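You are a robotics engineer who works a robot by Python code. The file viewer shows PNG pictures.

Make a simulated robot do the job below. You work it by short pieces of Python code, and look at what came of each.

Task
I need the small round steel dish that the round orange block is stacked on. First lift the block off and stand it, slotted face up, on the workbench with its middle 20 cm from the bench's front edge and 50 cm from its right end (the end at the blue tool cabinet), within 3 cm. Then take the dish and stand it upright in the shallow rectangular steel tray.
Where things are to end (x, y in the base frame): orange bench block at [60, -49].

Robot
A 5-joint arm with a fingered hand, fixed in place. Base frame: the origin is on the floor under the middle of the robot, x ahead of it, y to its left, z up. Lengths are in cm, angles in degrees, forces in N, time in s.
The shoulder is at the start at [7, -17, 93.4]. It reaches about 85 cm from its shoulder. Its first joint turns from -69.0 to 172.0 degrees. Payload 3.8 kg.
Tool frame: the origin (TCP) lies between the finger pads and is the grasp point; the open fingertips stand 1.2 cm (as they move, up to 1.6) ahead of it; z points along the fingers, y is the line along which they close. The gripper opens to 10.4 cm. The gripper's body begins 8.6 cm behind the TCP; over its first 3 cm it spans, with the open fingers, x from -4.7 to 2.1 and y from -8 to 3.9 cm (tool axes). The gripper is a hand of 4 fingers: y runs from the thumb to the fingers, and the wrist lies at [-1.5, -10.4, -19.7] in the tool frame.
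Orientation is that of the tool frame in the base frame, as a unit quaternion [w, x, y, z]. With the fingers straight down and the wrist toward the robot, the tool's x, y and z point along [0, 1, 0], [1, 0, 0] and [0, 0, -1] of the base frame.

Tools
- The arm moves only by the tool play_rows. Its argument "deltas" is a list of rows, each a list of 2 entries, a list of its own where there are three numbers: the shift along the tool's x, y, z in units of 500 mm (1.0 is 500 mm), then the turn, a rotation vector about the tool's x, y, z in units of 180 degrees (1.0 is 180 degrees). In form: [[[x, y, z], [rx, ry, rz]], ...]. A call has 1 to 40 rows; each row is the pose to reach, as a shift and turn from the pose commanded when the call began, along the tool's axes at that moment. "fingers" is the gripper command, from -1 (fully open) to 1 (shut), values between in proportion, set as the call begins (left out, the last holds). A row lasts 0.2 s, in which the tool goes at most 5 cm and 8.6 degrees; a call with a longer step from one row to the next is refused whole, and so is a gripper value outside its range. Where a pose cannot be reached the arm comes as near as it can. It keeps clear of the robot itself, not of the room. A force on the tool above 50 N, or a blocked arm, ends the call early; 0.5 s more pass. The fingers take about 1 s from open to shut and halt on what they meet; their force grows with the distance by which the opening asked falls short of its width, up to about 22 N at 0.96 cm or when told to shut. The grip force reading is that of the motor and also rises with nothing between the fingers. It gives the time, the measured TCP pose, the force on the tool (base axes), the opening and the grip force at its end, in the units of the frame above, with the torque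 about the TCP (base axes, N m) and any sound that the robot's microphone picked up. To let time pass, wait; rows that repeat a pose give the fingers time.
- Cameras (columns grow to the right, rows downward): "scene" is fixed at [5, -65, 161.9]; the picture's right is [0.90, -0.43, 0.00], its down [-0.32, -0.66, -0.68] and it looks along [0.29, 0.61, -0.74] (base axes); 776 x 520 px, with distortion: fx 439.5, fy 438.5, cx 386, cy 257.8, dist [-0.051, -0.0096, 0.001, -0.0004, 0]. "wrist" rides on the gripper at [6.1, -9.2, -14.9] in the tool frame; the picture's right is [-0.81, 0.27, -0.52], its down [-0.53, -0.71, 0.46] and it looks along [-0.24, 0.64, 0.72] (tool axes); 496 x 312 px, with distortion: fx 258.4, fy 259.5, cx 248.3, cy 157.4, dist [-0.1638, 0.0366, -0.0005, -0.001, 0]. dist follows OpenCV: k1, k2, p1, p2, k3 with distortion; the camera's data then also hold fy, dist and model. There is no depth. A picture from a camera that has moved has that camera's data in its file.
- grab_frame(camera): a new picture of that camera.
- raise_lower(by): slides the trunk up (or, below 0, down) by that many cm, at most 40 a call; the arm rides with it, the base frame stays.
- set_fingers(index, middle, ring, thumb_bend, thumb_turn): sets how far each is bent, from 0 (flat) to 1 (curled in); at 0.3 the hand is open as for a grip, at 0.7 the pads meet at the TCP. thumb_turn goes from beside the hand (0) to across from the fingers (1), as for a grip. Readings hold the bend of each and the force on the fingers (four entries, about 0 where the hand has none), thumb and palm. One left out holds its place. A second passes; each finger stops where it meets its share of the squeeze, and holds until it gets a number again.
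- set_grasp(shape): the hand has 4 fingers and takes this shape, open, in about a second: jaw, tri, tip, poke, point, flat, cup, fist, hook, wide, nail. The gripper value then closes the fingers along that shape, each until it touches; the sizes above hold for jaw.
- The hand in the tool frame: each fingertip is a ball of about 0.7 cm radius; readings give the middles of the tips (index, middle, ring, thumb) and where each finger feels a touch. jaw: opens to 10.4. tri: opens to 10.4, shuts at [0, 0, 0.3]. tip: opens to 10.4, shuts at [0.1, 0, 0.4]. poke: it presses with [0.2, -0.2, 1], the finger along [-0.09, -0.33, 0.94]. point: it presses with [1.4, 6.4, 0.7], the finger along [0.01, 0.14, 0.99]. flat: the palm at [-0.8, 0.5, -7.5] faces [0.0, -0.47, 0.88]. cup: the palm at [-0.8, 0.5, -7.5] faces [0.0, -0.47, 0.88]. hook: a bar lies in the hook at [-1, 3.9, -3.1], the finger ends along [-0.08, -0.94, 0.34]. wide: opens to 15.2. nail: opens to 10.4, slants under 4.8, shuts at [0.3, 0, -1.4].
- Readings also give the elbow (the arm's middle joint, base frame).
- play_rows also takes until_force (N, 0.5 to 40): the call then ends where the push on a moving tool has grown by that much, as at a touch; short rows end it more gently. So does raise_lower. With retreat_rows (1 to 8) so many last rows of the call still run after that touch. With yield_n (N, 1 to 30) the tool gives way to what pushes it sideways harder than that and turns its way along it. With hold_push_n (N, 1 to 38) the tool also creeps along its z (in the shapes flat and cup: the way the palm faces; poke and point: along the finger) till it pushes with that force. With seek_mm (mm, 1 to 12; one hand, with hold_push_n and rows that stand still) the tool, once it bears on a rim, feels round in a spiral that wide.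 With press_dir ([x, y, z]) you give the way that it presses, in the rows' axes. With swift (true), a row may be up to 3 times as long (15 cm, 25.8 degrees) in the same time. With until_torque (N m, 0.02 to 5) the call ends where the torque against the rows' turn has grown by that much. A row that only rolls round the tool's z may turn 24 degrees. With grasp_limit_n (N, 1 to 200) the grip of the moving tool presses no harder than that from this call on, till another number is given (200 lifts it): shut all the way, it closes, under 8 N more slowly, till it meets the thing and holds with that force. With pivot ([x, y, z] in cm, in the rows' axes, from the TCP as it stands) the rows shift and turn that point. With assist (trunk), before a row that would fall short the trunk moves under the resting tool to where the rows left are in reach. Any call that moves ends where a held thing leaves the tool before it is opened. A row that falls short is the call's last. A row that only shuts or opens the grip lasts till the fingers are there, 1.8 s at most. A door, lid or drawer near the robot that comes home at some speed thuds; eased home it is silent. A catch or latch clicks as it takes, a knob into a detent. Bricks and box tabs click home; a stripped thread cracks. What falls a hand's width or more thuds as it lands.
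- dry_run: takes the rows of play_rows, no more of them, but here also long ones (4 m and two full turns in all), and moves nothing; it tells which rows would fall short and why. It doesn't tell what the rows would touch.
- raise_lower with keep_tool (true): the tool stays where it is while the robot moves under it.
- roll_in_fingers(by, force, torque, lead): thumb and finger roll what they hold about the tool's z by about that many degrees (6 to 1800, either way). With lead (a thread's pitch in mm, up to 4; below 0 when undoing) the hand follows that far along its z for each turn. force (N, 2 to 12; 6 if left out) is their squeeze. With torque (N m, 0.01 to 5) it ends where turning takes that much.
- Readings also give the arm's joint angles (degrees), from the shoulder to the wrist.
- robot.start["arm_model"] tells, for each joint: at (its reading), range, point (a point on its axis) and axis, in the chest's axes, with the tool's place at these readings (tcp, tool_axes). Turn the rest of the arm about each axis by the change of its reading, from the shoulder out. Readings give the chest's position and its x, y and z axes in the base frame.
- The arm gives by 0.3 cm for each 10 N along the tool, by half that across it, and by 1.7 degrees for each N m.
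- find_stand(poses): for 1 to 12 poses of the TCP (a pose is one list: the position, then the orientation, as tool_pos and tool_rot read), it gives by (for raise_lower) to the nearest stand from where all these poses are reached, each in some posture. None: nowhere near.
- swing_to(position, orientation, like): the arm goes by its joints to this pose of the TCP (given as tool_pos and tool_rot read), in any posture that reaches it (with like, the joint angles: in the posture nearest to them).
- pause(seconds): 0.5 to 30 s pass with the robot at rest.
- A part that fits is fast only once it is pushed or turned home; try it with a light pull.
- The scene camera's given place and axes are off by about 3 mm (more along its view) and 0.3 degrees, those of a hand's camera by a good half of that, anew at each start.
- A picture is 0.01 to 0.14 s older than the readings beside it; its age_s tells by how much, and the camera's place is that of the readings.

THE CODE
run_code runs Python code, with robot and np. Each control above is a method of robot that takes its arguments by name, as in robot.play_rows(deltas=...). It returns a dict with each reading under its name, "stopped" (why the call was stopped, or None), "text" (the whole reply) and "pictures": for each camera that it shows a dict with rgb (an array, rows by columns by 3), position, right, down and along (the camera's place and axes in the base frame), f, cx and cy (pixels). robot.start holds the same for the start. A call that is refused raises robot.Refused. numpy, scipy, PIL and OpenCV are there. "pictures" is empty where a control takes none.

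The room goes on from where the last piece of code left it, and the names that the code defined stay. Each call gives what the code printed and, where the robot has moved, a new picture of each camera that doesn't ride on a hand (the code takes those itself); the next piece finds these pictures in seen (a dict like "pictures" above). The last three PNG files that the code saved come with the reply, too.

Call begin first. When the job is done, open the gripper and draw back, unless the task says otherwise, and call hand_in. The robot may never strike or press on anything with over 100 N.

Request:
begin()

```text
The code runs in /workdir/runs/start0.
t: 0.0
tool_pos: [59.52, -6.67, 118.82]
tool_rot: [0.0, 0.707, 0.707, 0.0]
ft_force: [0.1, 0.3, 0.0]
moment: [0.02, -0.02, 0.01]
opening: 10.36
gripper_force: 0.1
shape: jaw
bend: [0.3, 0.3, 0.3, 0.3, 0.97]
finger forces: [0.0, 0.0, 0.1, 0.0, 0.0, 0.0]
fingertips: [[0.63, 5.8, 0.27], [-1.15, 5.87, 0.36], [-2.82, 5.95, 0.08], [0.0, -5.98, 0.22]]
joint angles: [127.0, -8.3, 0.0, 21.8, 0.0, -111.8, 8.3]
elbow: [31.95, -12.21, 115.83]
trunk travel left (down, up): [-38.6, 55.4]
chest position: [0.1, -0.0, 93.4]
chest axes: [[1.0, -0.0004, 0.0], [0.0004, 1.0, 0.0001], [0.0, -0.0001, 1.0]]
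at 0 s; pictures: scene
```

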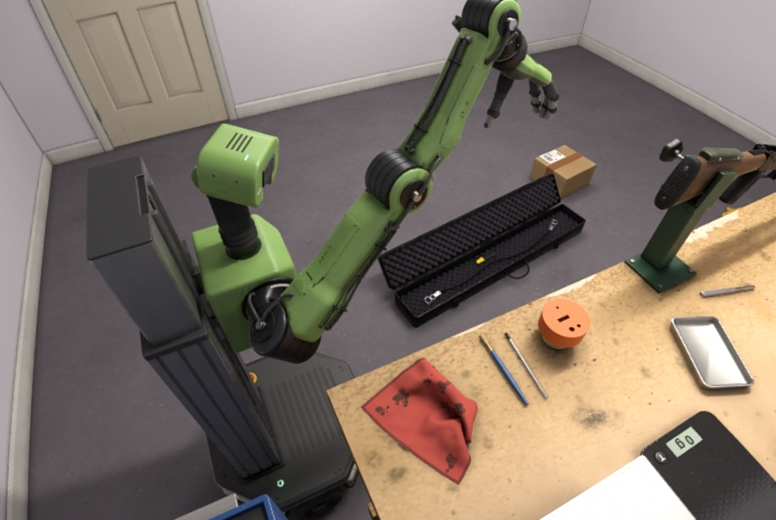

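```python
from PIL import Image
import cv2, json
s=robot.start
for k,v in s.items():
    if k=='pictures':
        for c,p in v.items():
            print(c,{a:(b if a!='rgb' else b.shape) for a,b in p.items()})
    else: print(k,v)
im=s['pictures']['scene']['rgb']
Image.fromarray(im).resize((1552,1040),Image.LANCZOS).save('scene0.png')
Image.fromarray(im[270:410,480:776]).resize((296*5,140*5),Image.LANCZOS).save('crop0.png')
r=robot.grab_frame(camera='wrist')
p=r['pictures']['wrist']
print({a:(b if a!='rgb' else b.shape) for a,b in p.items()})
Image.fromarray(p['rgb']).resize((992,624),Image.LANCZOS).save('wrist0.png')
```

```text
stopped None
text t: 0.0
tool_pos: [59.52, -6.67, 118.82]
tool_rot: [0.0, 0.707, 0.707, 0.0]
ft_force: [0.1, 0.3, 0.0]
moment: [0.02, -0.02, 0.01]
opening: 10.36
gripper_force: 0.1
shape: jaw
bend: [0.3, 0.3, 0.3, 0.3, 0.97]
finger forces: [0.0, 0.0, 0.1, 0.0, 0.0, 0.0]
fingertips: [[0.63, 5.8, 0.27], [-1.15, 5.87, 0.36], [-2.82, 5.95, 0.08], [0.0, -5.98, 0.22]]
joint angles: [127.0, -8.3, 0.0, 21.8, 0.0, -111.8, 8.3]
elbow: [31.95, -12.21, 115.83]
trunk travel left (down, up): [-38.6, 55.4]
chest position: [0.1, -0.0, 93.4]
chest axes: [[1.0, -0.0004, 0.0], [0.0004, 1.0, 0.0001], [0.0, -0.0001, 1.0]]
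t 0.0
tool_pos [59.52, -6.67, 118.82]
tool_rot [0.0, 0.707, 0.707, 0.0]
ft_force [0.1, 0.3, 0.0]
moment [0.02, -0.02, 0.01]
opening 10.36
gripper_force 0.1
shape jaw
bend [0.3, 0.3, 0.3, 0.3, 0.97]
finger forces [0.0, 0.0, 0.1, 0.0, 0.0, 0.0]
fingertips [[0.63, 5.8, 0.27], [-1.15, 5.87, 0.36], [-2.82, 5.95, 0.08], [0.0, -5.98, 0.22]]
joint angles [127.0, -8.3, 0.0, 21.8, 0.0, -111.8, 8.3]
elbow [31.95, -12.21, 115.83]
trunk travel left (down, up) [-38.6, 55.4]
chest position [0.1, -0.0, 93.4]
chest axes [[1.0, -0.0004, 0.0], [0.0004, 1.0, 0.0001], [0.0, -0.0001, 1.0]]
scene {'position': array([  5. , -65. , 161.9]), 'right': array([ 0.9023, -0.4312,  0.    ]), 'down': array([-0.3174, -0.6641, -0.6769]), 'along': array([ 0.2919,  0.6108, -0.736 ]), 'f': 439.5, 'cx': 386.0, 'cy': 257.8, 'fy': 438.5, 'dist': array([-0.051 , -0.0096,  0.001 , -0.0004,  0.    ]), 'model': 'radial', 'age_s': 0.056, 'rgb': (520, 776, 3)}
wrist {'position': array([ 50.35,  -0.53, 133.58]), 'right': array([ 0.2761, -0.8104,  0.5167]), 'down': array([-0.7137, -0.5329, -0.4545]), 'along': array([ 0.6438, -0.2433, -0.7255]), 'f': 258.4, 'cx': 248.3, 'cy': 157.4, 'fy': 259.5, 'dist': array([-0.1638,  0.0366, -0.0005, -0.001 ,  0.    ]), 'model': 'radial', 'age_s': 0.038, 'rgb': (312, 496, 3)}
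arm_model {'at': [127.05, -8.26, 0.0, 21.78, 0.0, -111.83, 8.27], 'range': [[-66.0, 170.0], [-23.0, 147.0], [0.0, 0.0], [2.0, 144.0], [0.0, 0.0], [-115.0, 115.0], [-172.0, 172.0]], 'point': [[7.0, -10.03, 0.01], [7.0, -16.95, 0.01], [15.04, -15.49, 6.08], [32.03, -12.07, 22.62], [39.18, -10.7, 28.79], [49.01, -8.13, 45.17], [52.32, -8.13, 40.78]], 'axis': [[0.0, -1.0, 0.0001], [0.6025, -0.0001, -0.7981], [0.0, 0.0, 0.0], [0.1146, -0.9896, 0.0866], [0.0, 0.0, 0.0], [0.1146, -0.9896, 0.0866], [0.6018, -0.0002, -0.7987]], 'slides': [False, False, False, False, False, False, False], 'tcp': [59.45, -6.63, 25.44], 'tool_axes': [[0.0003, 1.0, -0.0001], [1.0, -0.0003, -0.0001], [-0.0001, -0.0001, -1.0]]}
{'position': array([ 50.35,  -0.53, 133.58]), 'right': array([ 0.2761, -0.8104,  0.5167]), 'down': array([-0.7137, -0.5329, -0.4545]), 'along': array([ 0.6438, -0.2433, -0.7255]), 'f': 258.4, 'cx': 248.3, 'cy': 157.4, 'fy': 259.5, 'dist': array([-0.1638,  0.0366, -0.0005, -0.001 ,  0.    ]), 'model': 'radial', 'age_s': 0.038, 'rgb': (312, 496, 3)}
at 0 s; pictures: scene0.png, crop0.png, wrist0.png
```

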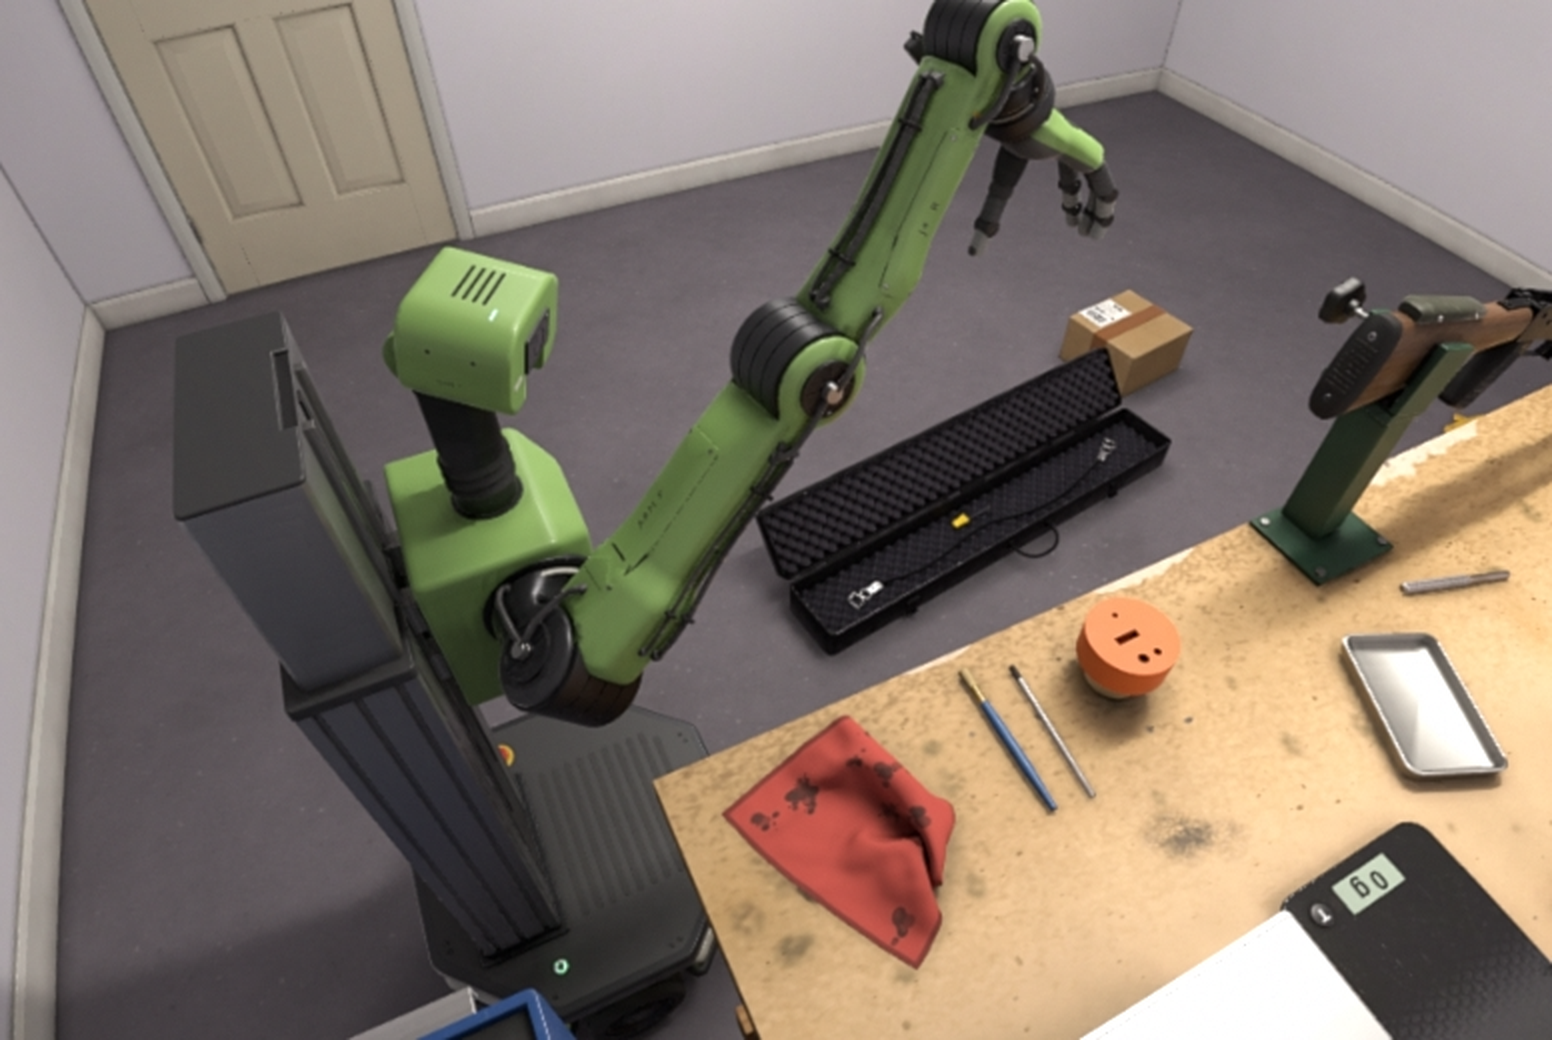

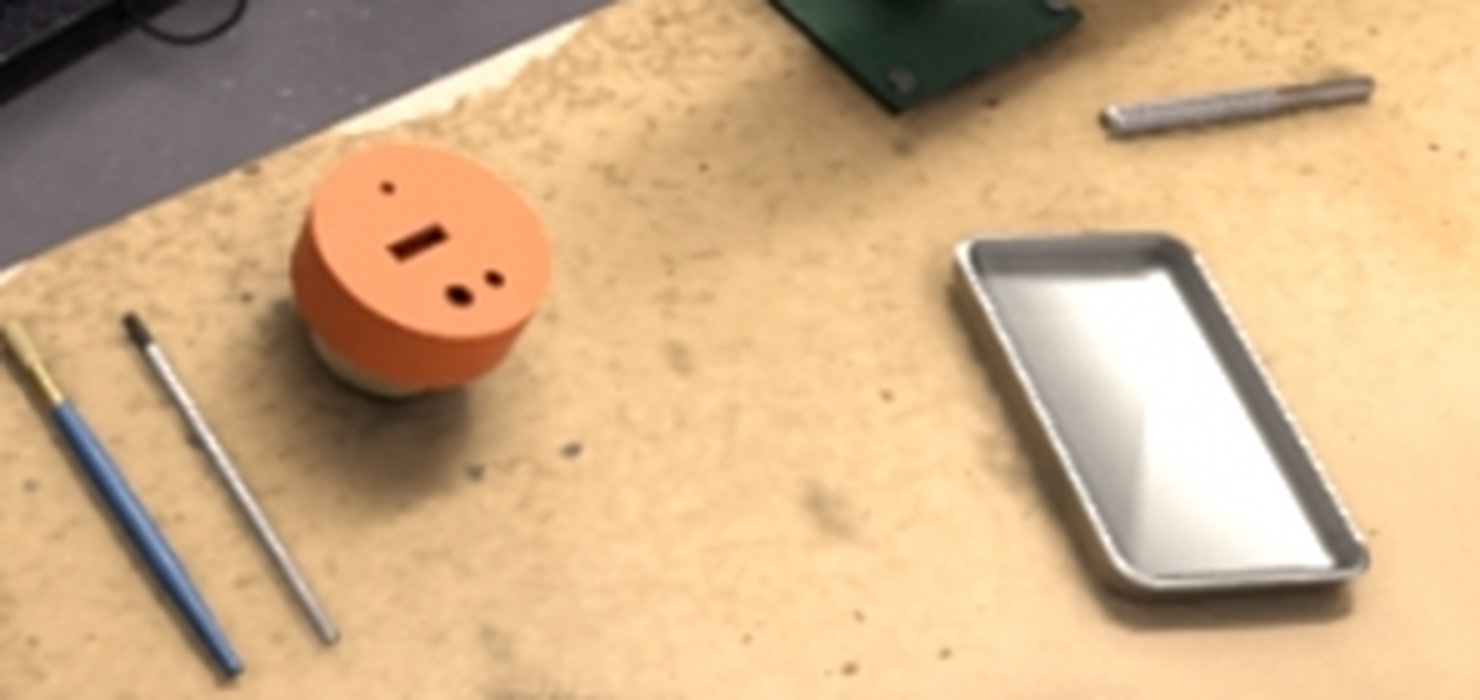

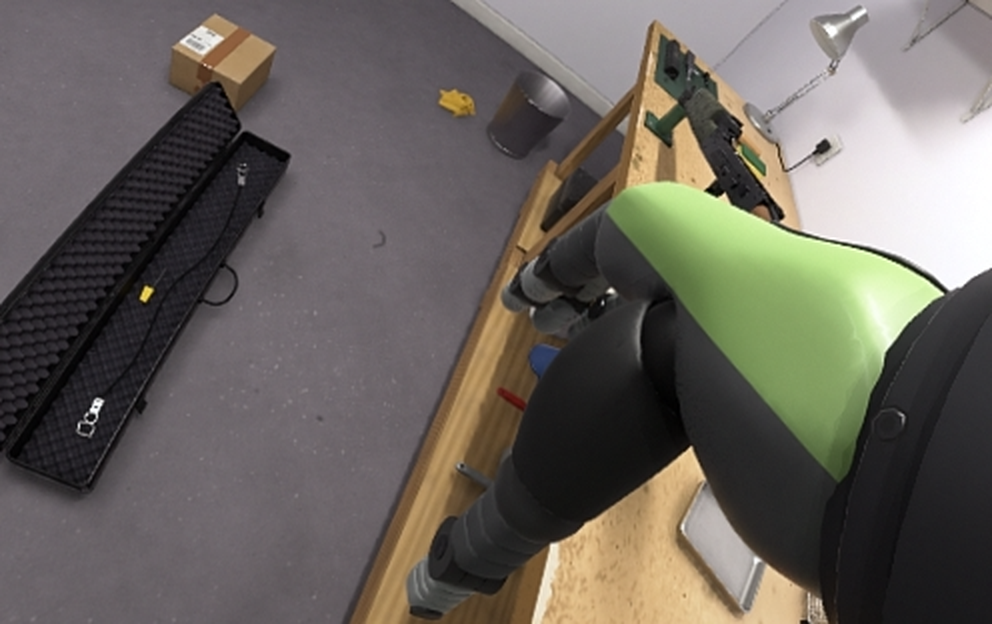

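```python
from scipy.spatial.transform import Rotation as Rot
def Kd(p):
    return np.array([[p['f'],0,p['cx']],[0,p['fy'],p['cy']],[0,0,1.]]), np.array(p['dist'],float)
def Rc(p): return np.array([p['right'],p['down'],p['along']],float).T
def ray(p,u,v):
    K,d=Kd(p)
    n=cv2.undistortPointsIter(np.array([[[u,v]]],float),K,d,None,None,(3,100,1e-9))[0,0]
    r=Rc(p)@np.array([n[0],n[1],1]); return r/np.linalg.norm(r)
def onz(p,u,v,z):
    r=ray(p,u,v); o=np.array(p['position'],float); return o+r*(z-o[2])/r[2]
def proj(p,P):
    K,d=Kd(p); P=np.atleast_2d(np.array(P,float))
    Q=(P-np.array(p['position']))@Rc(p)
    return cv2.projectPoints(Q,np.zeros(3),np.zeros(3),K,d)[0][:,0]
def tri(obs):
    A=np.zeros((3,3));b=np.zeros(3)
    for p,u,v in obs:
        r=ray(p,u,v);M=np.eye(3)-np.outer(r,r);A+=M;b+=M@np.array(p['position'])
    X=np.linalg.solve(A,b)
    return X,[proj(p,X)[0]-[u,v] for p,u,v in obs]
S0=s['pictures']['scene']; W0=p
np.set_printoptions(precision=2,suppress=True,linewidth=150)
for z in (75,80,85,88,90,92,95):
    print(z,'corner',onz(S0,327.5,390,z),'edge',onz(S0,580,281,z),onz(S0,775,194,z),'end',onz(S0,379,519,z))
    print('   wrist edge',onz(W0,267,311,z),onz(W0,273,275,z),onz(W0,327,10,z))
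```

```text
75 corner [ 11.94 -21.84  75.  ] edge [ 81.28 -21.9   75.  ] [168.35 -22.36  75.  ] end [ 11.43 -48.72  75.  ]
   wrist edge [ 63.32 -39.23  75.  ] [ 72.48 -38.44  75.  ] [296.6 -39.2  75. ]
80 corner [ 11.54 -24.33  80.  ] edge [ 76.89 -24.38  80.  ] [158.95 -24.81  80.  ] end [ 11.06 -49.66  80.  ]
   wrist edge [ 62.21 -35.92  80.  ] [ 70.59 -35.2   80.  ] [275.59 -35.9   80.  ]
85 corner [ 11.14 -26.81  85.  ] edge [ 72.51 -26.86  85.  ] [149.55 -27.27  85.  ] end [ 10.69 -50.6   85.  ]
   wrist edge [ 61.1  -32.62  85.  ] [ 68.7  -31.97  85.  ] [254.57 -32.6   85.  ]
88 corner [ 10.9 -28.3  88. ] edge [ 69.87 -28.35  88.  ] [143.91 -28.74  88.  ] end [ 10.47 -51.16  88.  ]
   wrist edge [ 60.44 -30.64  88.  ] [ 67.57 -30.03  88.  ] [241.96 -30.62  88.  ]
90 corner [ 10.74 -29.29  90.  ] edge [ 68.12 -29.34  90.  ] [140.15 -29.72  90.  ] end [ 10.32 -51.53  90.  ]
   wrist edge [ 60.   -29.32  90.  ] [ 66.81 -28.73  90.  ] [233.55 -29.3   90.  ]
92 corner [ 10.58 -30.29  92.  ] edge [ 66.36 -30.33  92.  ] [136.39 -30.7   92.  ] end [ 10.17 -51.91  92.  ]
   wrist edge [ 59.55 -28.    92.  ] [ 66.06 -27.44  92.  ] [225.14 -27.98  92.  ]
95 corner [ 10.34 -31.78  95.  ] edge [ 63.73 -31.82  95.  ] [130.75 -32.17  95.  ] end [  9.95 -52.47  95.  ]
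   wrist edge [ 58.89 -26.02  95.  ] [ 64.92 -25.5   95.  ] [212.53 -26.    95.  ]
at 0 s; pictures: none, as the robot has not moved
```

```python
def crop(p,u0,v0,u1,v1,k,name,pts=None):
    im=Image.fromarray(p['rgb'][v0:v1,u0:u1]).resize(((u1-u0)*k,(v1-v0)*k),Image.BICUBIC)
    a=np.array(im)
    if pts is not None:
        for col,P in pts:
            for q in proj(p,P):
                cv2.circle(a,(int(round((q[0]-u0+.5)*k-.5)),int(round((q[1]-v0+.5)*k-.5))),1,col,-1)
    Image.fromarray(a).save(name)
def circ(c,r,n=60):
    t=np.linspace(0,2*np.pi,n,endpoint=False)
    return np.c_[c[0]+r*np.cos(t),c[1]+r*np.sin(t),np.full(n,c[2])]
crop(S0,525,285,605,365,12,'b.png')
def c5(x,y): return 480+(x+.5)/5-.5,270+(y+.5)/5-.5
top=[(400,143),(312,205),(330,280),(400,326),(470,337),(530,315),(550,260),(520,195),(460,155),(345,155)]
def fitc(P):
    A=np.c_[2*P[:,0],2*P[:,1],np.ones(len(P))];b=(P[:,:2]**2).sum(1)
    x=np.linalg.lstsq(A,b,rcond=None)[0];r=np.sqrt(x[2]+x[0]**2+x[1]**2)
    return x[:2],r,np.hypot(*(P[:,:2]-x[:2]).T)-r
for z in (95,96,97,98,99):
    print(z,fitc(np.array([onz(S0,*c5(*q),z) for q in top])))
for q in [(955,238),(1185,230),(1375,575),(1125,592)]:
    print(onz(S0,*c5(*q),92))
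print('target px',proj(S0,[60,-49,90]))
for nm,q in dict(rod0=(507,333),rod1=(546,398),br0=(482,336),br1=(527,405),scale=(706,412),scale2=(641,451),punch0=(701,295),punch1=(754,288),stand=(660,292),stand2=(626,262),stand3=(696,273)).items(): print(nm,onz(S0,*q,90.5))
```

```text
95 (array([ 55.13, -37.34]), np.float64(4.422621994487929), array([-0.02, -0.11,  0.16, -0.03, -0.07,  0.01, -0.01,  0.05,  0.01,  0.  ]))
96 (array([ 54.38, -37.75]), np.float64(4.356514042402797), array([-0.02, -0.11,  0.15, -0.03, -0.07,  0.01, -0.01,  0.05,  0.01,  0.  ]))
97 (array([ 53.63, -38.16]), np.float64(4.290406090317843), array([-0.02, -0.1 ,  0.15, -0.03, -0.07,  0.01, -0.01,  0.05,  0.01,  0.  ]))
98 (array([ 52.88, -38.58]), np.float64(4.224298138232457), array([-0.02, -0.1 ,  0.15, -0.03, -0.07,  0.01, -0.01,  0.05,  0.01,  0.  ]))
99 (array([ 52.13, -38.99]), np.float64(4.158190186148094), array([-0.02, -0.1 ,  0.15, -0.03, -0.06,  0.01, -0.01,  0.05,  0.01,  0.  ]))
[ 76.42 -45.45  92.  ]
[ 85.45 -49.49  92.  ]
[ 78.77 -62.99  92.  ]
[ 69.71 -58.99  92.  ]
target px [[619.72 370.34]]
rod0 [ 45.78 -33.43  90.5 ]
rod1 [ 44.02 -47.28  90.5 ]
br0 [ 41.07 -31.9   90.5 ]
br1 [ 40.27 -46.85  90.5 ]
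scale [ 67.5  -62.08  90.5 ]
scale2 [ 52.1  -61.53  90.5 ]
punch0 [ 88.75 -44.01  90.5 ]
punch1 [101.62 -48.17  90.5 ]
stand [ 81.18 -39.43  90.5 ]
stand2 [ 81.01 -29.9   90.5 ]
stand3 [ 93.07 -39.28  90.5 ]
at 0 s; pictures: b.png
```

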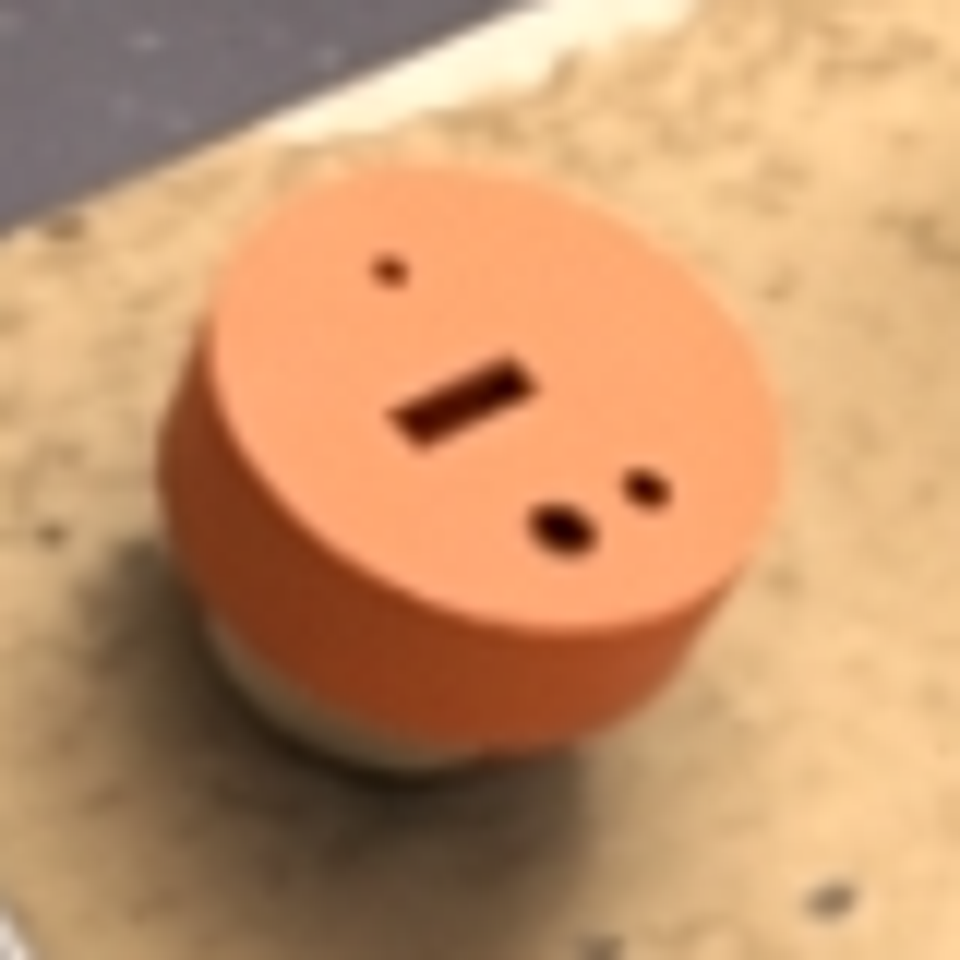

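```python
from scipy.optimize import least_squares
am=s['arm_model']; J=[0,1,3,5,6]
AT=np.array(am['at']);PT=np.array(am['point']);AX=np.array(am['axis']);RG=np.array(am['range'])
T0=np.array(am['tcp']);R0=np.array(am['tool_axes']).T
def fk(q5,chest=93.4,full=False):
    R=np.eye(3);t=np.zeros(3);pts=[]
    for k,j in enumerate(J):
        pts.append(R@PT[j]+t+[0.1,0,chest])
        Rj=Rot.from_rotvec(AX[j]/np.linalg.norm(AX[j])*np.radians(q5[k]-AT[j])).as_matrix()
        tj=PT[j]-Rj@PT[j]
        t=R@tj+t;R=R@Rj
    P=R@T0+t+[0.1,0,chest]
    return (P,R@R0,pts) if full else (P,R@R0)
def Rdown(yaw):
    return Rot.from_euler('z',yaw,degrees=True).as_matrix()@np.array([[0,1,0],[1,0,0],[0,0,-1.]]).T
def quat(R):
    x,y,z,w=Rot.from_matrix(R).as_quat(); return [float(w),float(x),float(y),float(z)]
def Rq(q): return Rot.from_quat([q[1],q[2],q[3],q[0]]).as_matrix()
def ik_down(P,chest,q0=None):
    def f(q):
        p,R=fk(q,chest); return np.r_[p-P,30*(R[:,2]-[0,0,-1])]
    q0=AT[J] if q0 is None else q0
    r=least_squares(f,np.clip(q0,RG[J,0]+.1,RG[J,1]-.1),bounds=(RG[J,0],RG[J,1]))
    p,R=fk(r.x,chest)
    return r.x,np.linalg.norm(r.fun),np.degrees(np.arctan2(R[1,1],R[0,1]))
for nm,P in dict(block=[54,-38,95],tgt=[60,-49,92],tray=[77.5,-54,93],hi=[54,-38,110]).items():
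    for ch in (93.4,100,110,120,130,140,148):
        q,e,y=ik_down(np.array(P,float),ch,[70,20,50,-70,0])
        print(nm,ch,q,round(e,2),'yaw',round(y,1),'elbow',fk(q,ch,True)[2][2])
```

```text
block 93.4 [  74.86   26.79   79.96 -115.      8.05] 8.94 yaw -31.9 elbow [ 37.13 -32.25  88.36]
block 100 [  59.12   27.96   94.59 -115.     18.59] 7.66 yaw -38.1 elbow [ 34.36 -32.87  87.17]
block 110 [  42.72   28.72  105.13 -115.     31.31] 4.03 yaw -45.0 elbow [ 29.48 -33.27  90.15]
block 120 [  31.23   28.73  107.14 -112.98   43.1 ] 0.0 yaw -52.6 elbow [ 25.07 -33.27  96.09]
block 130 [ 20.02  27.11 101.72 -96.08  45.37] 0.0 yaw -48.9 elbow [ 20.23 -32.42 102.63]
block 140 [ 13.2   24.52  90.59 -75.87  42.21] 0.0 yaw -41.9 elbow [ 17.04 -31.05 110.62]
block 148 [ 11.98  21.8   76.47 -58.35  37.15] 0.0 yaw -35.9 elbow [ 16.55 -29.56 117.79]
tgt 93.4 [  75.83   33.96   70.07 -111.97   13.15] 0.0 yaw -43.7 elbow [ 35.13 -35.92  89.4 ]
tgt 100 [  64.97   34.63   75.89 -110.23   23.56] 0.0 yaw -51.2 elbow [ 33.67 -36.24  90.88]
tgt 110 [  51.27   34.45   78.84 -104.     36.04] 0.0 yaw -58.3 elbow [ 30.8  -36.16  94.81]
tgt 120 [ 40.64  33.05  76.29 -93.29  43.46] 0.0 yaw -60.1 elbow [ 27.89 -35.47 100.35]
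tgt 130 [ 33.54  30.72  68.16 -77.76  45.04] 0.0 yaw -56.8 elbow [ 25.7  -34.29 107.32]
tgt 140 [ 31.96  27.6   51.31 -56.75  40.8 ] 0.0 yaw -50.0 elbow [ 25.54 -32.68 116.05]
tgt 148 [ 45.13  24.68  10.77 -25.16  29.25] 0.25 yaw -42.1 elbow [ 31.06 -31.13 128.35]
tray 93.4 [ 99.65  29.11  13.7  -66.9   -5.52] 7.62 yaw -25.0 elbow [ 35.85 -33.46 101.31]
tray 100 [ 94.16  29.09  12.92 -62.74  -1.91] 6.36 yaw -27.7 elbow [ 36.47 -33.46 105.12]
tray 110 [ 85.38  28.68  11.83 -55.27   4.29] 5.46 yaw -31.8 elbow [ 37.03 -33.24 110.57]
tray 120 [ 76.23  27.82  11.12 -46.81  10.61] 5.86 yaw -35.1 elbow [ 36.97 -32.79 115.74]
tray 130 [ 67.09  26.63  10.86 -37.87  16.11] 7.6 yaw -36.7 elbow [ 36.21 -32.17 120.93]
tray 140 [ 58.49  25.26  10.89 -29.13  20.19] 10.66 yaw -36.7 elbow [ 34.83 -31.44 126.49]
tray 148 [ 52.34  24.14  10.97 -22.81  22.33] 14.01 yaw -35.8 elbow [ 33.44 -30.84 131.43]
hi 93.4 [ 121.11   23.38   26.21 -115.    -22.63] 4.98 yaw -0.9 elbow [ 32.25 -30.42 112.05]
hi 100 [ 105.5    24.36   43.1  -115.    -12.81] 8.01 yaw -12.8 elbow [ 36.11 -30.96 111.13]
hi 110 [  70.51   27.15   84.38 -115.     10.91] 8.74 yaw -33.8 elbow [ 36.57 -32.44 102.73]
hi 120 [  50.07   28.45  101.13 -115.     25.17] 6.04 yaw -41.5 elbow [ 31.9  -33.12 103.13]
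hi 130 [  36.7    28.85  107.13 -115.     37.5 ] 1.75 yaw -49.1 elbow [ 27.25 -33.34 107.94]
hi 140 [  25.18   28.03  105.08 -105.06   44.99] 0.0 yaw -51.4 elbow [ 22.53 -32.91 114.15]
hi 148 [ 17.43  26.44  99.04 -90.28  44.92] 0.0 yaw -47.0 elbow [ 19.04 -32.07 119.9 ]
at 0 s; pictures: none, as the robot has not moved
```

```python
last=None
def show(r):
    global last; last=r
    print({k:r[k] for k in ('stopped','t','tool_pos','tool_rot','ft_force','moment','opening','gripper_force','joint angles','chest position','finger forces') if k in r})
    ex=[l for l in r['text'].split('\n') if l.split(':')[0] not in s]
    if ex: print('  EXTRA',ex)
r=robot.raise_lower(by=40); show(r)
q=np.array(r['joint angles'])[J]; print(fk(q,r['chest position'][2])[0])
print(robot.find_stand(poses=[[54,-38,95]+quat(Rdown(-48))]))
```

```text
{'stopped': None, 't': 4.9, 'tool_pos': [59.37, -6.61, 158.8], 'tool_rot': [0.0, 0.707, 0.707, 0.0], 'ft_force': [0.3, -0.2, -0.6], 'moment': [0.02, 0.03, -0.03], 'opening': 10.36, 'gripper_force': 0.1, 'joint angles': [127.0, -8.3, 0.0, 21.6, 0.0, -111.7, 8.3], 'chest position': [-0.13, 0.01, 133.46], 'finger forces': [0.0, 0.0, 0.1, 0.0, 0.0, 0.0]}
[ 59.62  -6.59 158.79]
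{'stopped': None, 'text': 'by: 0.0', 'by': 0.0, 'pictures': {}}
at 5 s; pictures: scene
```

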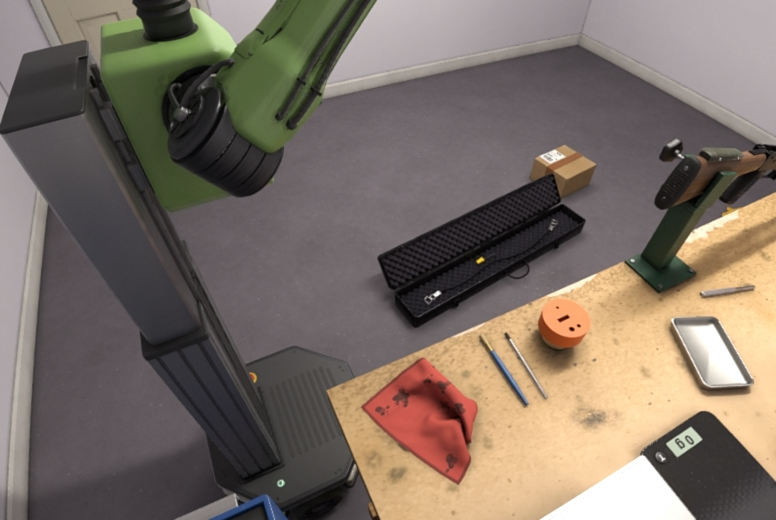

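```python
def cur():
    return np.array(last['tool_pos'],float),Rq(last['tool_rot'])
def curq(): return np.array(last['joint angles'])[J], last['chest position'][2]
def rows_from(poses,base=None):
    P0,Rb=cur() if base is None else base
    return [[(Rb.T@(np.array(P)-P0)/50).tolist(),(Rot.from_matrix(Rb.T@R).as_rotvec()/np.pi).tolist()] for P,R in poses]
def ease(n):
    t=np.arange(1,n+1)/n
    return 0.5*t+0.5*(3*t**2-2*t**3)
def jpath(q1,step=2.5,ang=5):
    q0,ch=curq()
    ps=[fk(q0+(q1-q0)*t,ch) for t in np.linspace(0,1,41)]
    d=max(np.linalg.norm(ps[i+1][0]-ps[i][0]) for i in range(40))*40
    a=max(np.degrees(Rot.from_matrix(ps[i][1].T@ps[i+1][1]).magnitude()) for i in range(40))*40
    n=int(max(2,np.ceil(1.25*max(d/step,a/ang))))
    return [fk(q0+(q1-q0)*t,ch) for t in ease(n)]
q1,e,y=ik_down(np.array([56,-38,111.]),133.4,[40,28,100,-110,40]); print(q1,e,y)
path=jpath(q1,3.2,6); print(len(path)); print(np.array([p for p,R in path])[::3])
print(robot.dry_run(deltas=rows_from(path))['text'])
```

```text
[  36.82   27.75  103.55 -113.17   38.29] 3.0022733267077285e-07 -49.73170258607823
27
[[ 60.44  -7.24 157.97]
 [ 63.47 -10.01 154.36]
 [ 66.57 -13.93 148.94]
 [ 68.73 -18.7  141.99]
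 [ 69.16 -23.81 134.25]
 [ 67.66 -28.64 126.73]
 [ 64.68 -32.65 120.34]
 [ 61.07 -35.54 115.55]
 [ 57.72 -37.32 112.38]]
every row is in reach
fingertips at the last pose, as now bent (base frame): [[60.3, -42.1, 110.8], [59.0, -43.2, 110.7], [57.7, -44.3, 111.1], [52.3, -33.5, 110.9]]
at 5 s; pictures: scene
```

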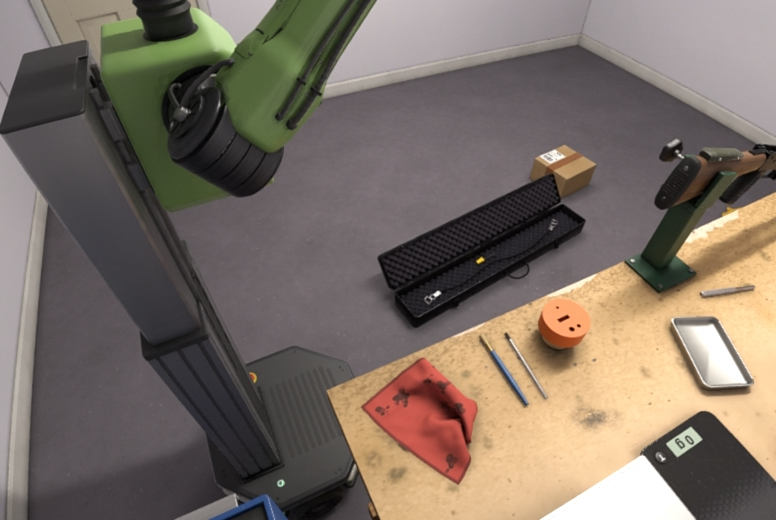

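```python
def ony(p,u,v,y):
    r=ray(p,u,v); o=np.array(p['position'],float); return o+r*(y-o[1])/r[1]
for q in [(660,205),(692,158),(662,155),(678,142),(735,175),(775,150)]:
    print(q,ony(S0,*q,-34.6),ony(S0,*q,-37))
crop(S0,616,120,776,310,6,'b.png')
```

```text
(660, 205) [ 71.1  -34.6  114.41] [ 65.88 -37.   118.16]
(692, 158) [ 72.68 -34.6  123.56] [ 67.34 -37.   126.59]
(662, 155) [ 63.7  -34.6  126.58] [ 59.07 -37.   129.36]
(678, 142) [ 66.13 -34.6  128.15] [ 61.3  -37.   130.82]
(735, 175) [ 92.32 -34.6  114.29] [ 85.43 -37.   118.05]
(775, 150) [103.09 -34.6  117.13] [ 95.34 -37.   120.67]
at 5 s; pictures: b.png
```

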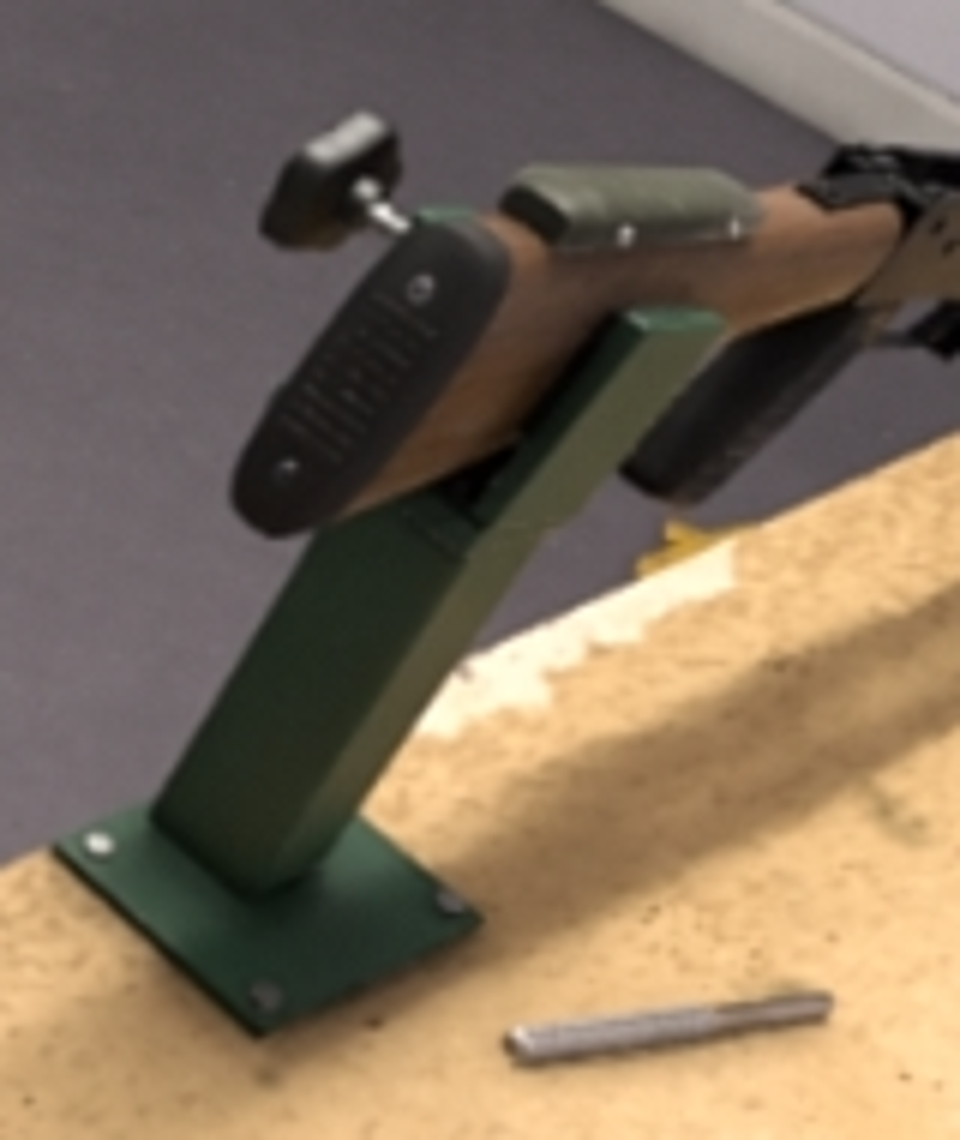

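```python
from scipy.interpolate import PchipInterpolator
HP=np.array([[x,y,z] for x in(-4.7,2.4) for y in (-6.8,7.4) for z in (-9,-4,1.1)]+[[6.1,-9.2,-14.9],[-1.5,-10.4,-19.7],[0,0,0]])
def boxd(P,lo,hi): return np.linalg.norm(np.maximum(0,np.maximum(np.array(lo)-P,P-np.array(hi))),axis=1).min()
def rifle_d(P,R):
    W=P+HP@R.T
    return min(boxd(W,[70,-38,111],[130,-31,127]),boxd(W,[80,-40,90],[94,-22,123]))
def jpath2(qs,step=2.5,ang=5):
    q0,ch=curq(); Q=np.array([q0]+list(qs),float)
    f=PchipInterpolator(np.linspace(0,1,len(Q)),Q)
    ts=np.linspace(0,1,201); ps=[fk(f(t),ch) for t in ts]
    c=np.r_[0,np.cumsum([max(np.linalg.norm(ps[i+1][0]-ps[i][0])/step,np.degrees(Rot.from_matrix(ps[i][1].T@ps[i+1][1]).magnitude())/ang) for i in range(200)])]
    n=int(max(2,np.ceil(c[-1]*1.25)))
    return [fk(f(np.interp(e*c[-1],c,ts)),ch) for e in ease(n)]
q1,e,y=ik_down(np.array([54,-38,109.]),133.4,[40,28,100,-110,40]); print(q1,e,y)
path=jpath2([[85,-2,80,-112,18],[50,12,108,-112,30],q1],3.2,6); print(len(path))
for P,R in path[::3]+path[-1:]: print(P,R[:,2],round(rifle_d(P,R),1))
print(robot.dry_run(deltas=rows_from(path))['text'])
```

```text
[  32.     28.8   107.31 -113.85   42.77] 3.000369612210413e-07 -52.707632852645624
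26
[ 60.92  -6.59 158.25] [ 0.04  0.02 -1.  ] 36.2
[ 64.91  -7.93 154.55] [ 0.18  0.12 -0.98] 32.6
[ 66.83 -10.96 147.97] [ 0.27  0.18 -0.94] 25.2
[ 66.99 -14.4  139.96] [ 0.3   0.21 -0.93] 16.1
[ 65.28 -18.77 131.89] [ 0.31  0.19 -0.93] 6.7
[ 62.76 -23.3  124.11] [ 0.27  0.15 -0.95] 2.8
[ 60.4  -27.86 117.05] [ 0.16  0.1  -0.98] 2.2
[ 57.38 -32.51 111.98] [ 0.07  0.06 -1.  ] 5.6
[ 54.66 -36.82 109.4 ] [ 0.01  0.01 -1.  ] 9.4
[ 54.   -38.   109.06] [ 0. -0. -1.] 10.6
every row is in reach
fingertips at the last pose, as now bent (base frame): [[58.1, -42.3, 108.8], [56.8, -43.4, 108.7], [55.4, -44.4, 109.1], [50.5, -33.3, 108.9]]
at 5 s; pictures: scene
```

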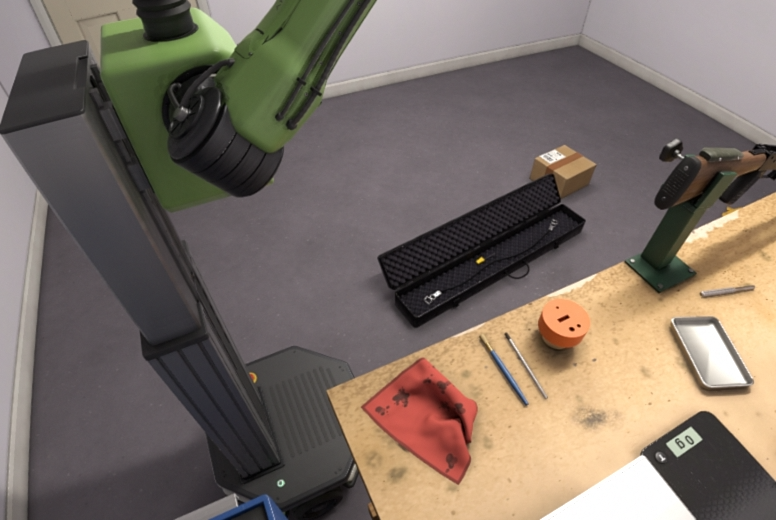

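```python
path=jpath2([[70,-8,85,-112,10],[28,-2,115,-112,20],[24,16,116,-112,35],q1],3.2,6); print(len(path))
for P,R in path[::3]+path[-1:]: print(P,R[:,2],round(rifle_d(P,R),1))
print(min(rifle_d(*x) for x in path))
print(robot.dry_run(deltas=rows_from(path))['text'])
```

```text
34
[ 60.65  -6.47 157.86] [ 0.01  0.01 -1.  ] 35.9
[ 64.01  -6.15 153.68] [ 0.05  0.04 -1.  ] 32.8
[ 66.68  -6.08 147.31] [ 0.09  0.08 -0.99] 26.8
[ 67.52  -6.38 139.26] [ 0.11  0.13 -0.99] 19.6
[ 66.42  -6.91 130.39] [ 0.09  0.17 -0.98] 13.7
[ 63.71  -7.98 121.43] [ 0.04  0.2  -0.98] 12.5
[ 59.42  -9.65 113.06] [-0.02  0.22 -0.97] 14.3
[ 54.2  -12.34 105.87] [-0.07  0.23 -0.97] 13.9
[ 52.77 -20.4  103.45] [-0.07  0.17 -0.98] 11.9
[ 52.29 -28.08 104.24] [-0.03  0.08 -1.  ] 10.2
[ 53.09 -34.03 106.55] [-0.01  0.02 -1.  ] 10.0
[ 54.   -38.   109.06] [ 0. -0. -1.] 10.6
[ 54.   -38.   109.06] [ 0. -0. -1.] 10.6
10.025702177898086
every row is in reach
fingertips at the last pose, as now bent (base frame): [[58.1, -42.3, 108.8], [56.8, -43.4, 108.7], [55.4, -44.4, 109.1], [50.5, -33.3, 108.9]]
at 5 s; pictures: scene
```

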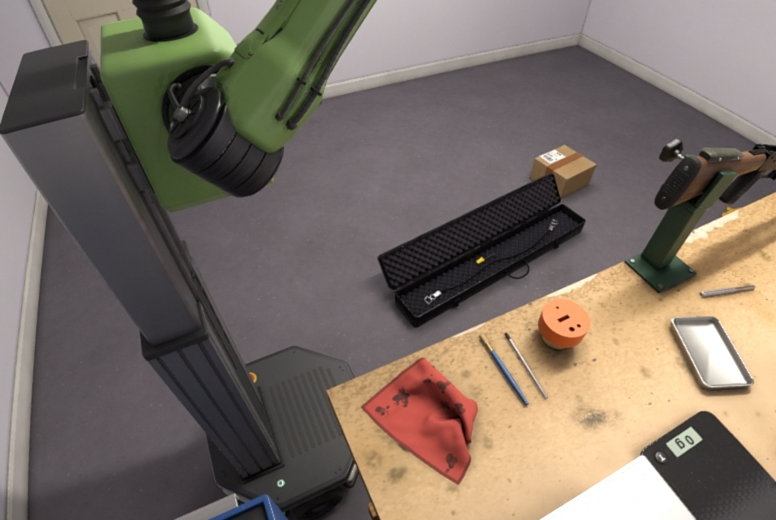

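```python
def wr(name='w.png',k=3):
    r=robot.grab_frame(camera='wrist');p=r['pictures']['wrist']
    Image.fromarray(p['rgb']).resize((496*k,312*k),Image.BICUBIC).save(name); return p
path=jpath2([[70,-8,85,-112,10],[32,-2,114,-112,20]],3.2,6)
print(path[-1][0],min(rifle_d(*x) for x in path),len(path))
r=robot.play_rows(deltas=rows_from(path)); show(r)
W1=wr()
```

```text
[ 55.85 -12.68 108.35] 12.492002900909045 22
{'stopped': None, 't': 9.8, 'tool_pos': [55.93, -12.83, 108.27], 'tool_rot': [-0.101, 0.791, 0.601, 0.061], 'ft_force': [0.3, 0.1, 0.5], 'moment': [0.01, -0.01, -0.01], 'opening': 10.36, 'gripper_force': 0.0, 'joint angles': [32.2, -1.9, 0.0, 113.6, 0.0, -111.8, 20.2], 'chest position': [-0.08, -0.01, 133.43], 'finger forces': [0.0, 0.0, 0.0, 0.0, 0.0, 0.1]}
  EXTRA ["joints allow a turn about the tool's z of: [0.0, 0.0]"]
at 10 s; pictures: scene, w.png
```

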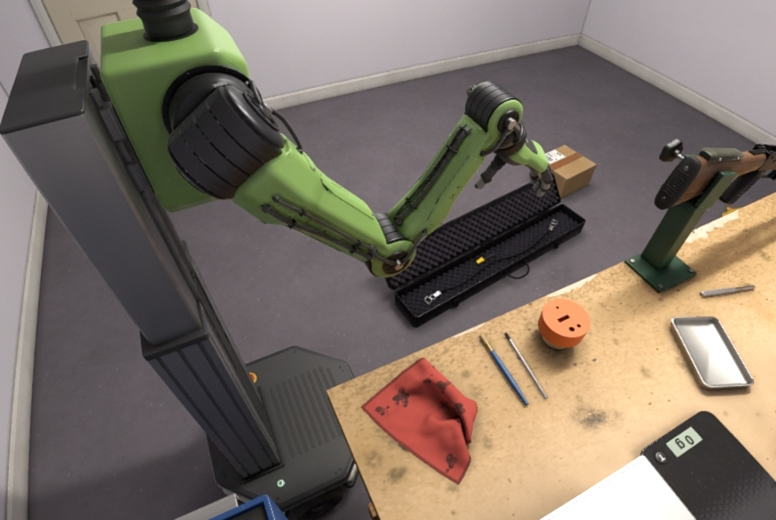

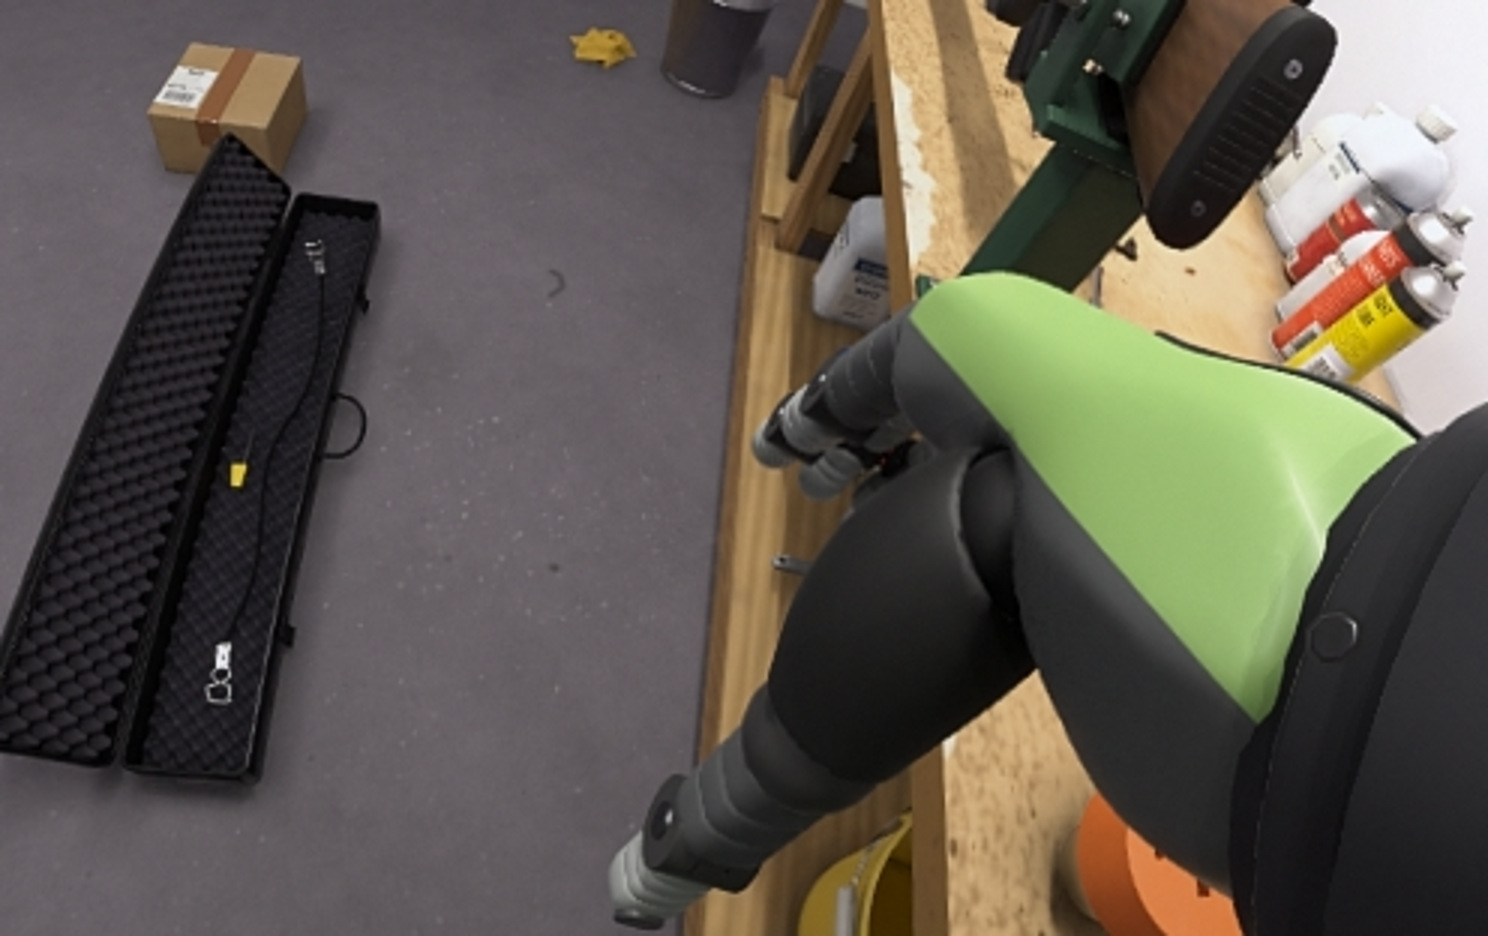

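```python
def up(x,k=3): return (x+.5)/k-.5
print(tri([(S0,616+up(420,6),120+up(288,6)),(W1,up(1294),up(69))]))
print(tri([(S0,616+up(287,6),120+up(467,6)),(W1,up(1198),up(208))]))
q1,e,y=ik_down(np.array([50,-44,106.]),133.4,[40,28,100,-110,40]); print(q1,e,y)
path=jpath2([[28,16,114,-112,35],q1],3,6)
for P,R in path[::2]+path[-1:]: print(P,R[:,2],round(rifle_d(P,R),1))
print(fk(q1,133.4,True)[2])
```

```text
(array([ 78.71, -31.77, 117.74]), [array([-0.73,  1.44]), array([ 0.74, -2.33])])
(array([ 77.1 , -31.65, 111.39]), [array([-1.13,  1.55]), array([ 0.83, -2.52])])
[  25.88   36.05  104.73 -115.     60.37] 0.39396010504849827 -72.03687945844321
[ 55.89 -14.08 107.89] [-0.03  0.22 -0.97] 11.8
[ 55.44 -17.94 106.85] [-0.02  0.18 -0.98] 10.3
[ 54.78 -23.01 106.11] [-0.01  0.14 -0.99] 9.0
[ 53.99 -28.69 106.13] [ 0.01  0.09 -1.  ] 8.9
[ 52.9  -34.31 105.84] [ 0.01  0.05 -1.  ] 10.7
[ 51.69 -39.15 105.63] [ 0.    0.02 -1.  ] 14.3
[ 50.63 -42.77 105.74] [ 0.  0. -1.] 16.9
[ 50.24 -44.01 105.85] [ 0.   -0.01 -1.  ] 16.8
[array([  7.1 , -10.03, 133.41]), array([  7.1 , -16.95, 133.41]), array([ 21.75, -36.93, 110.01]), array([ 45.56, -34.38, 125.46]), array([ 46.59, -37.56, 121.1 ])]
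at 10 s; pictures: none, as the robot has not moved
```

```python
def rifle_d(P,R):
    W=P+HP@R.T
    return min(boxd(W,[75.5,-35.5,108],[130,-28,123]),boxd(W,[82,-38.5,90],[93,-20,120]))
r=robot.play_rows(deltas=rows_from(path)); show(r)
W2=wr()
```

```text
{'stopped': None, 't': 13.2, 'tool_pos': [50.43, -44.03, 105.97], 'tool_rot': [0.002, 0.987, 0.158, -0.001], 'ft_force': [0.8, -1.1, 0.4], 'moment': [-0.03, -0.04, -0.01], 'opening': 10.36, 'gripper_force': 0.1, 'joint angles': [26.6, 35.8, 0.0, 104.2, 0.0, -115.1, 59.7], 'chest position': [0.08, -0.06, 133.47], 'finger forces': [0.1, 0.0, 0.0, 0.0, 0.0, 0.0]}
  EXTRA ["joints allow a turn about the tool's z of: [0.0, 0.0]"]
at 13 s; pictures: scene, w.png
```

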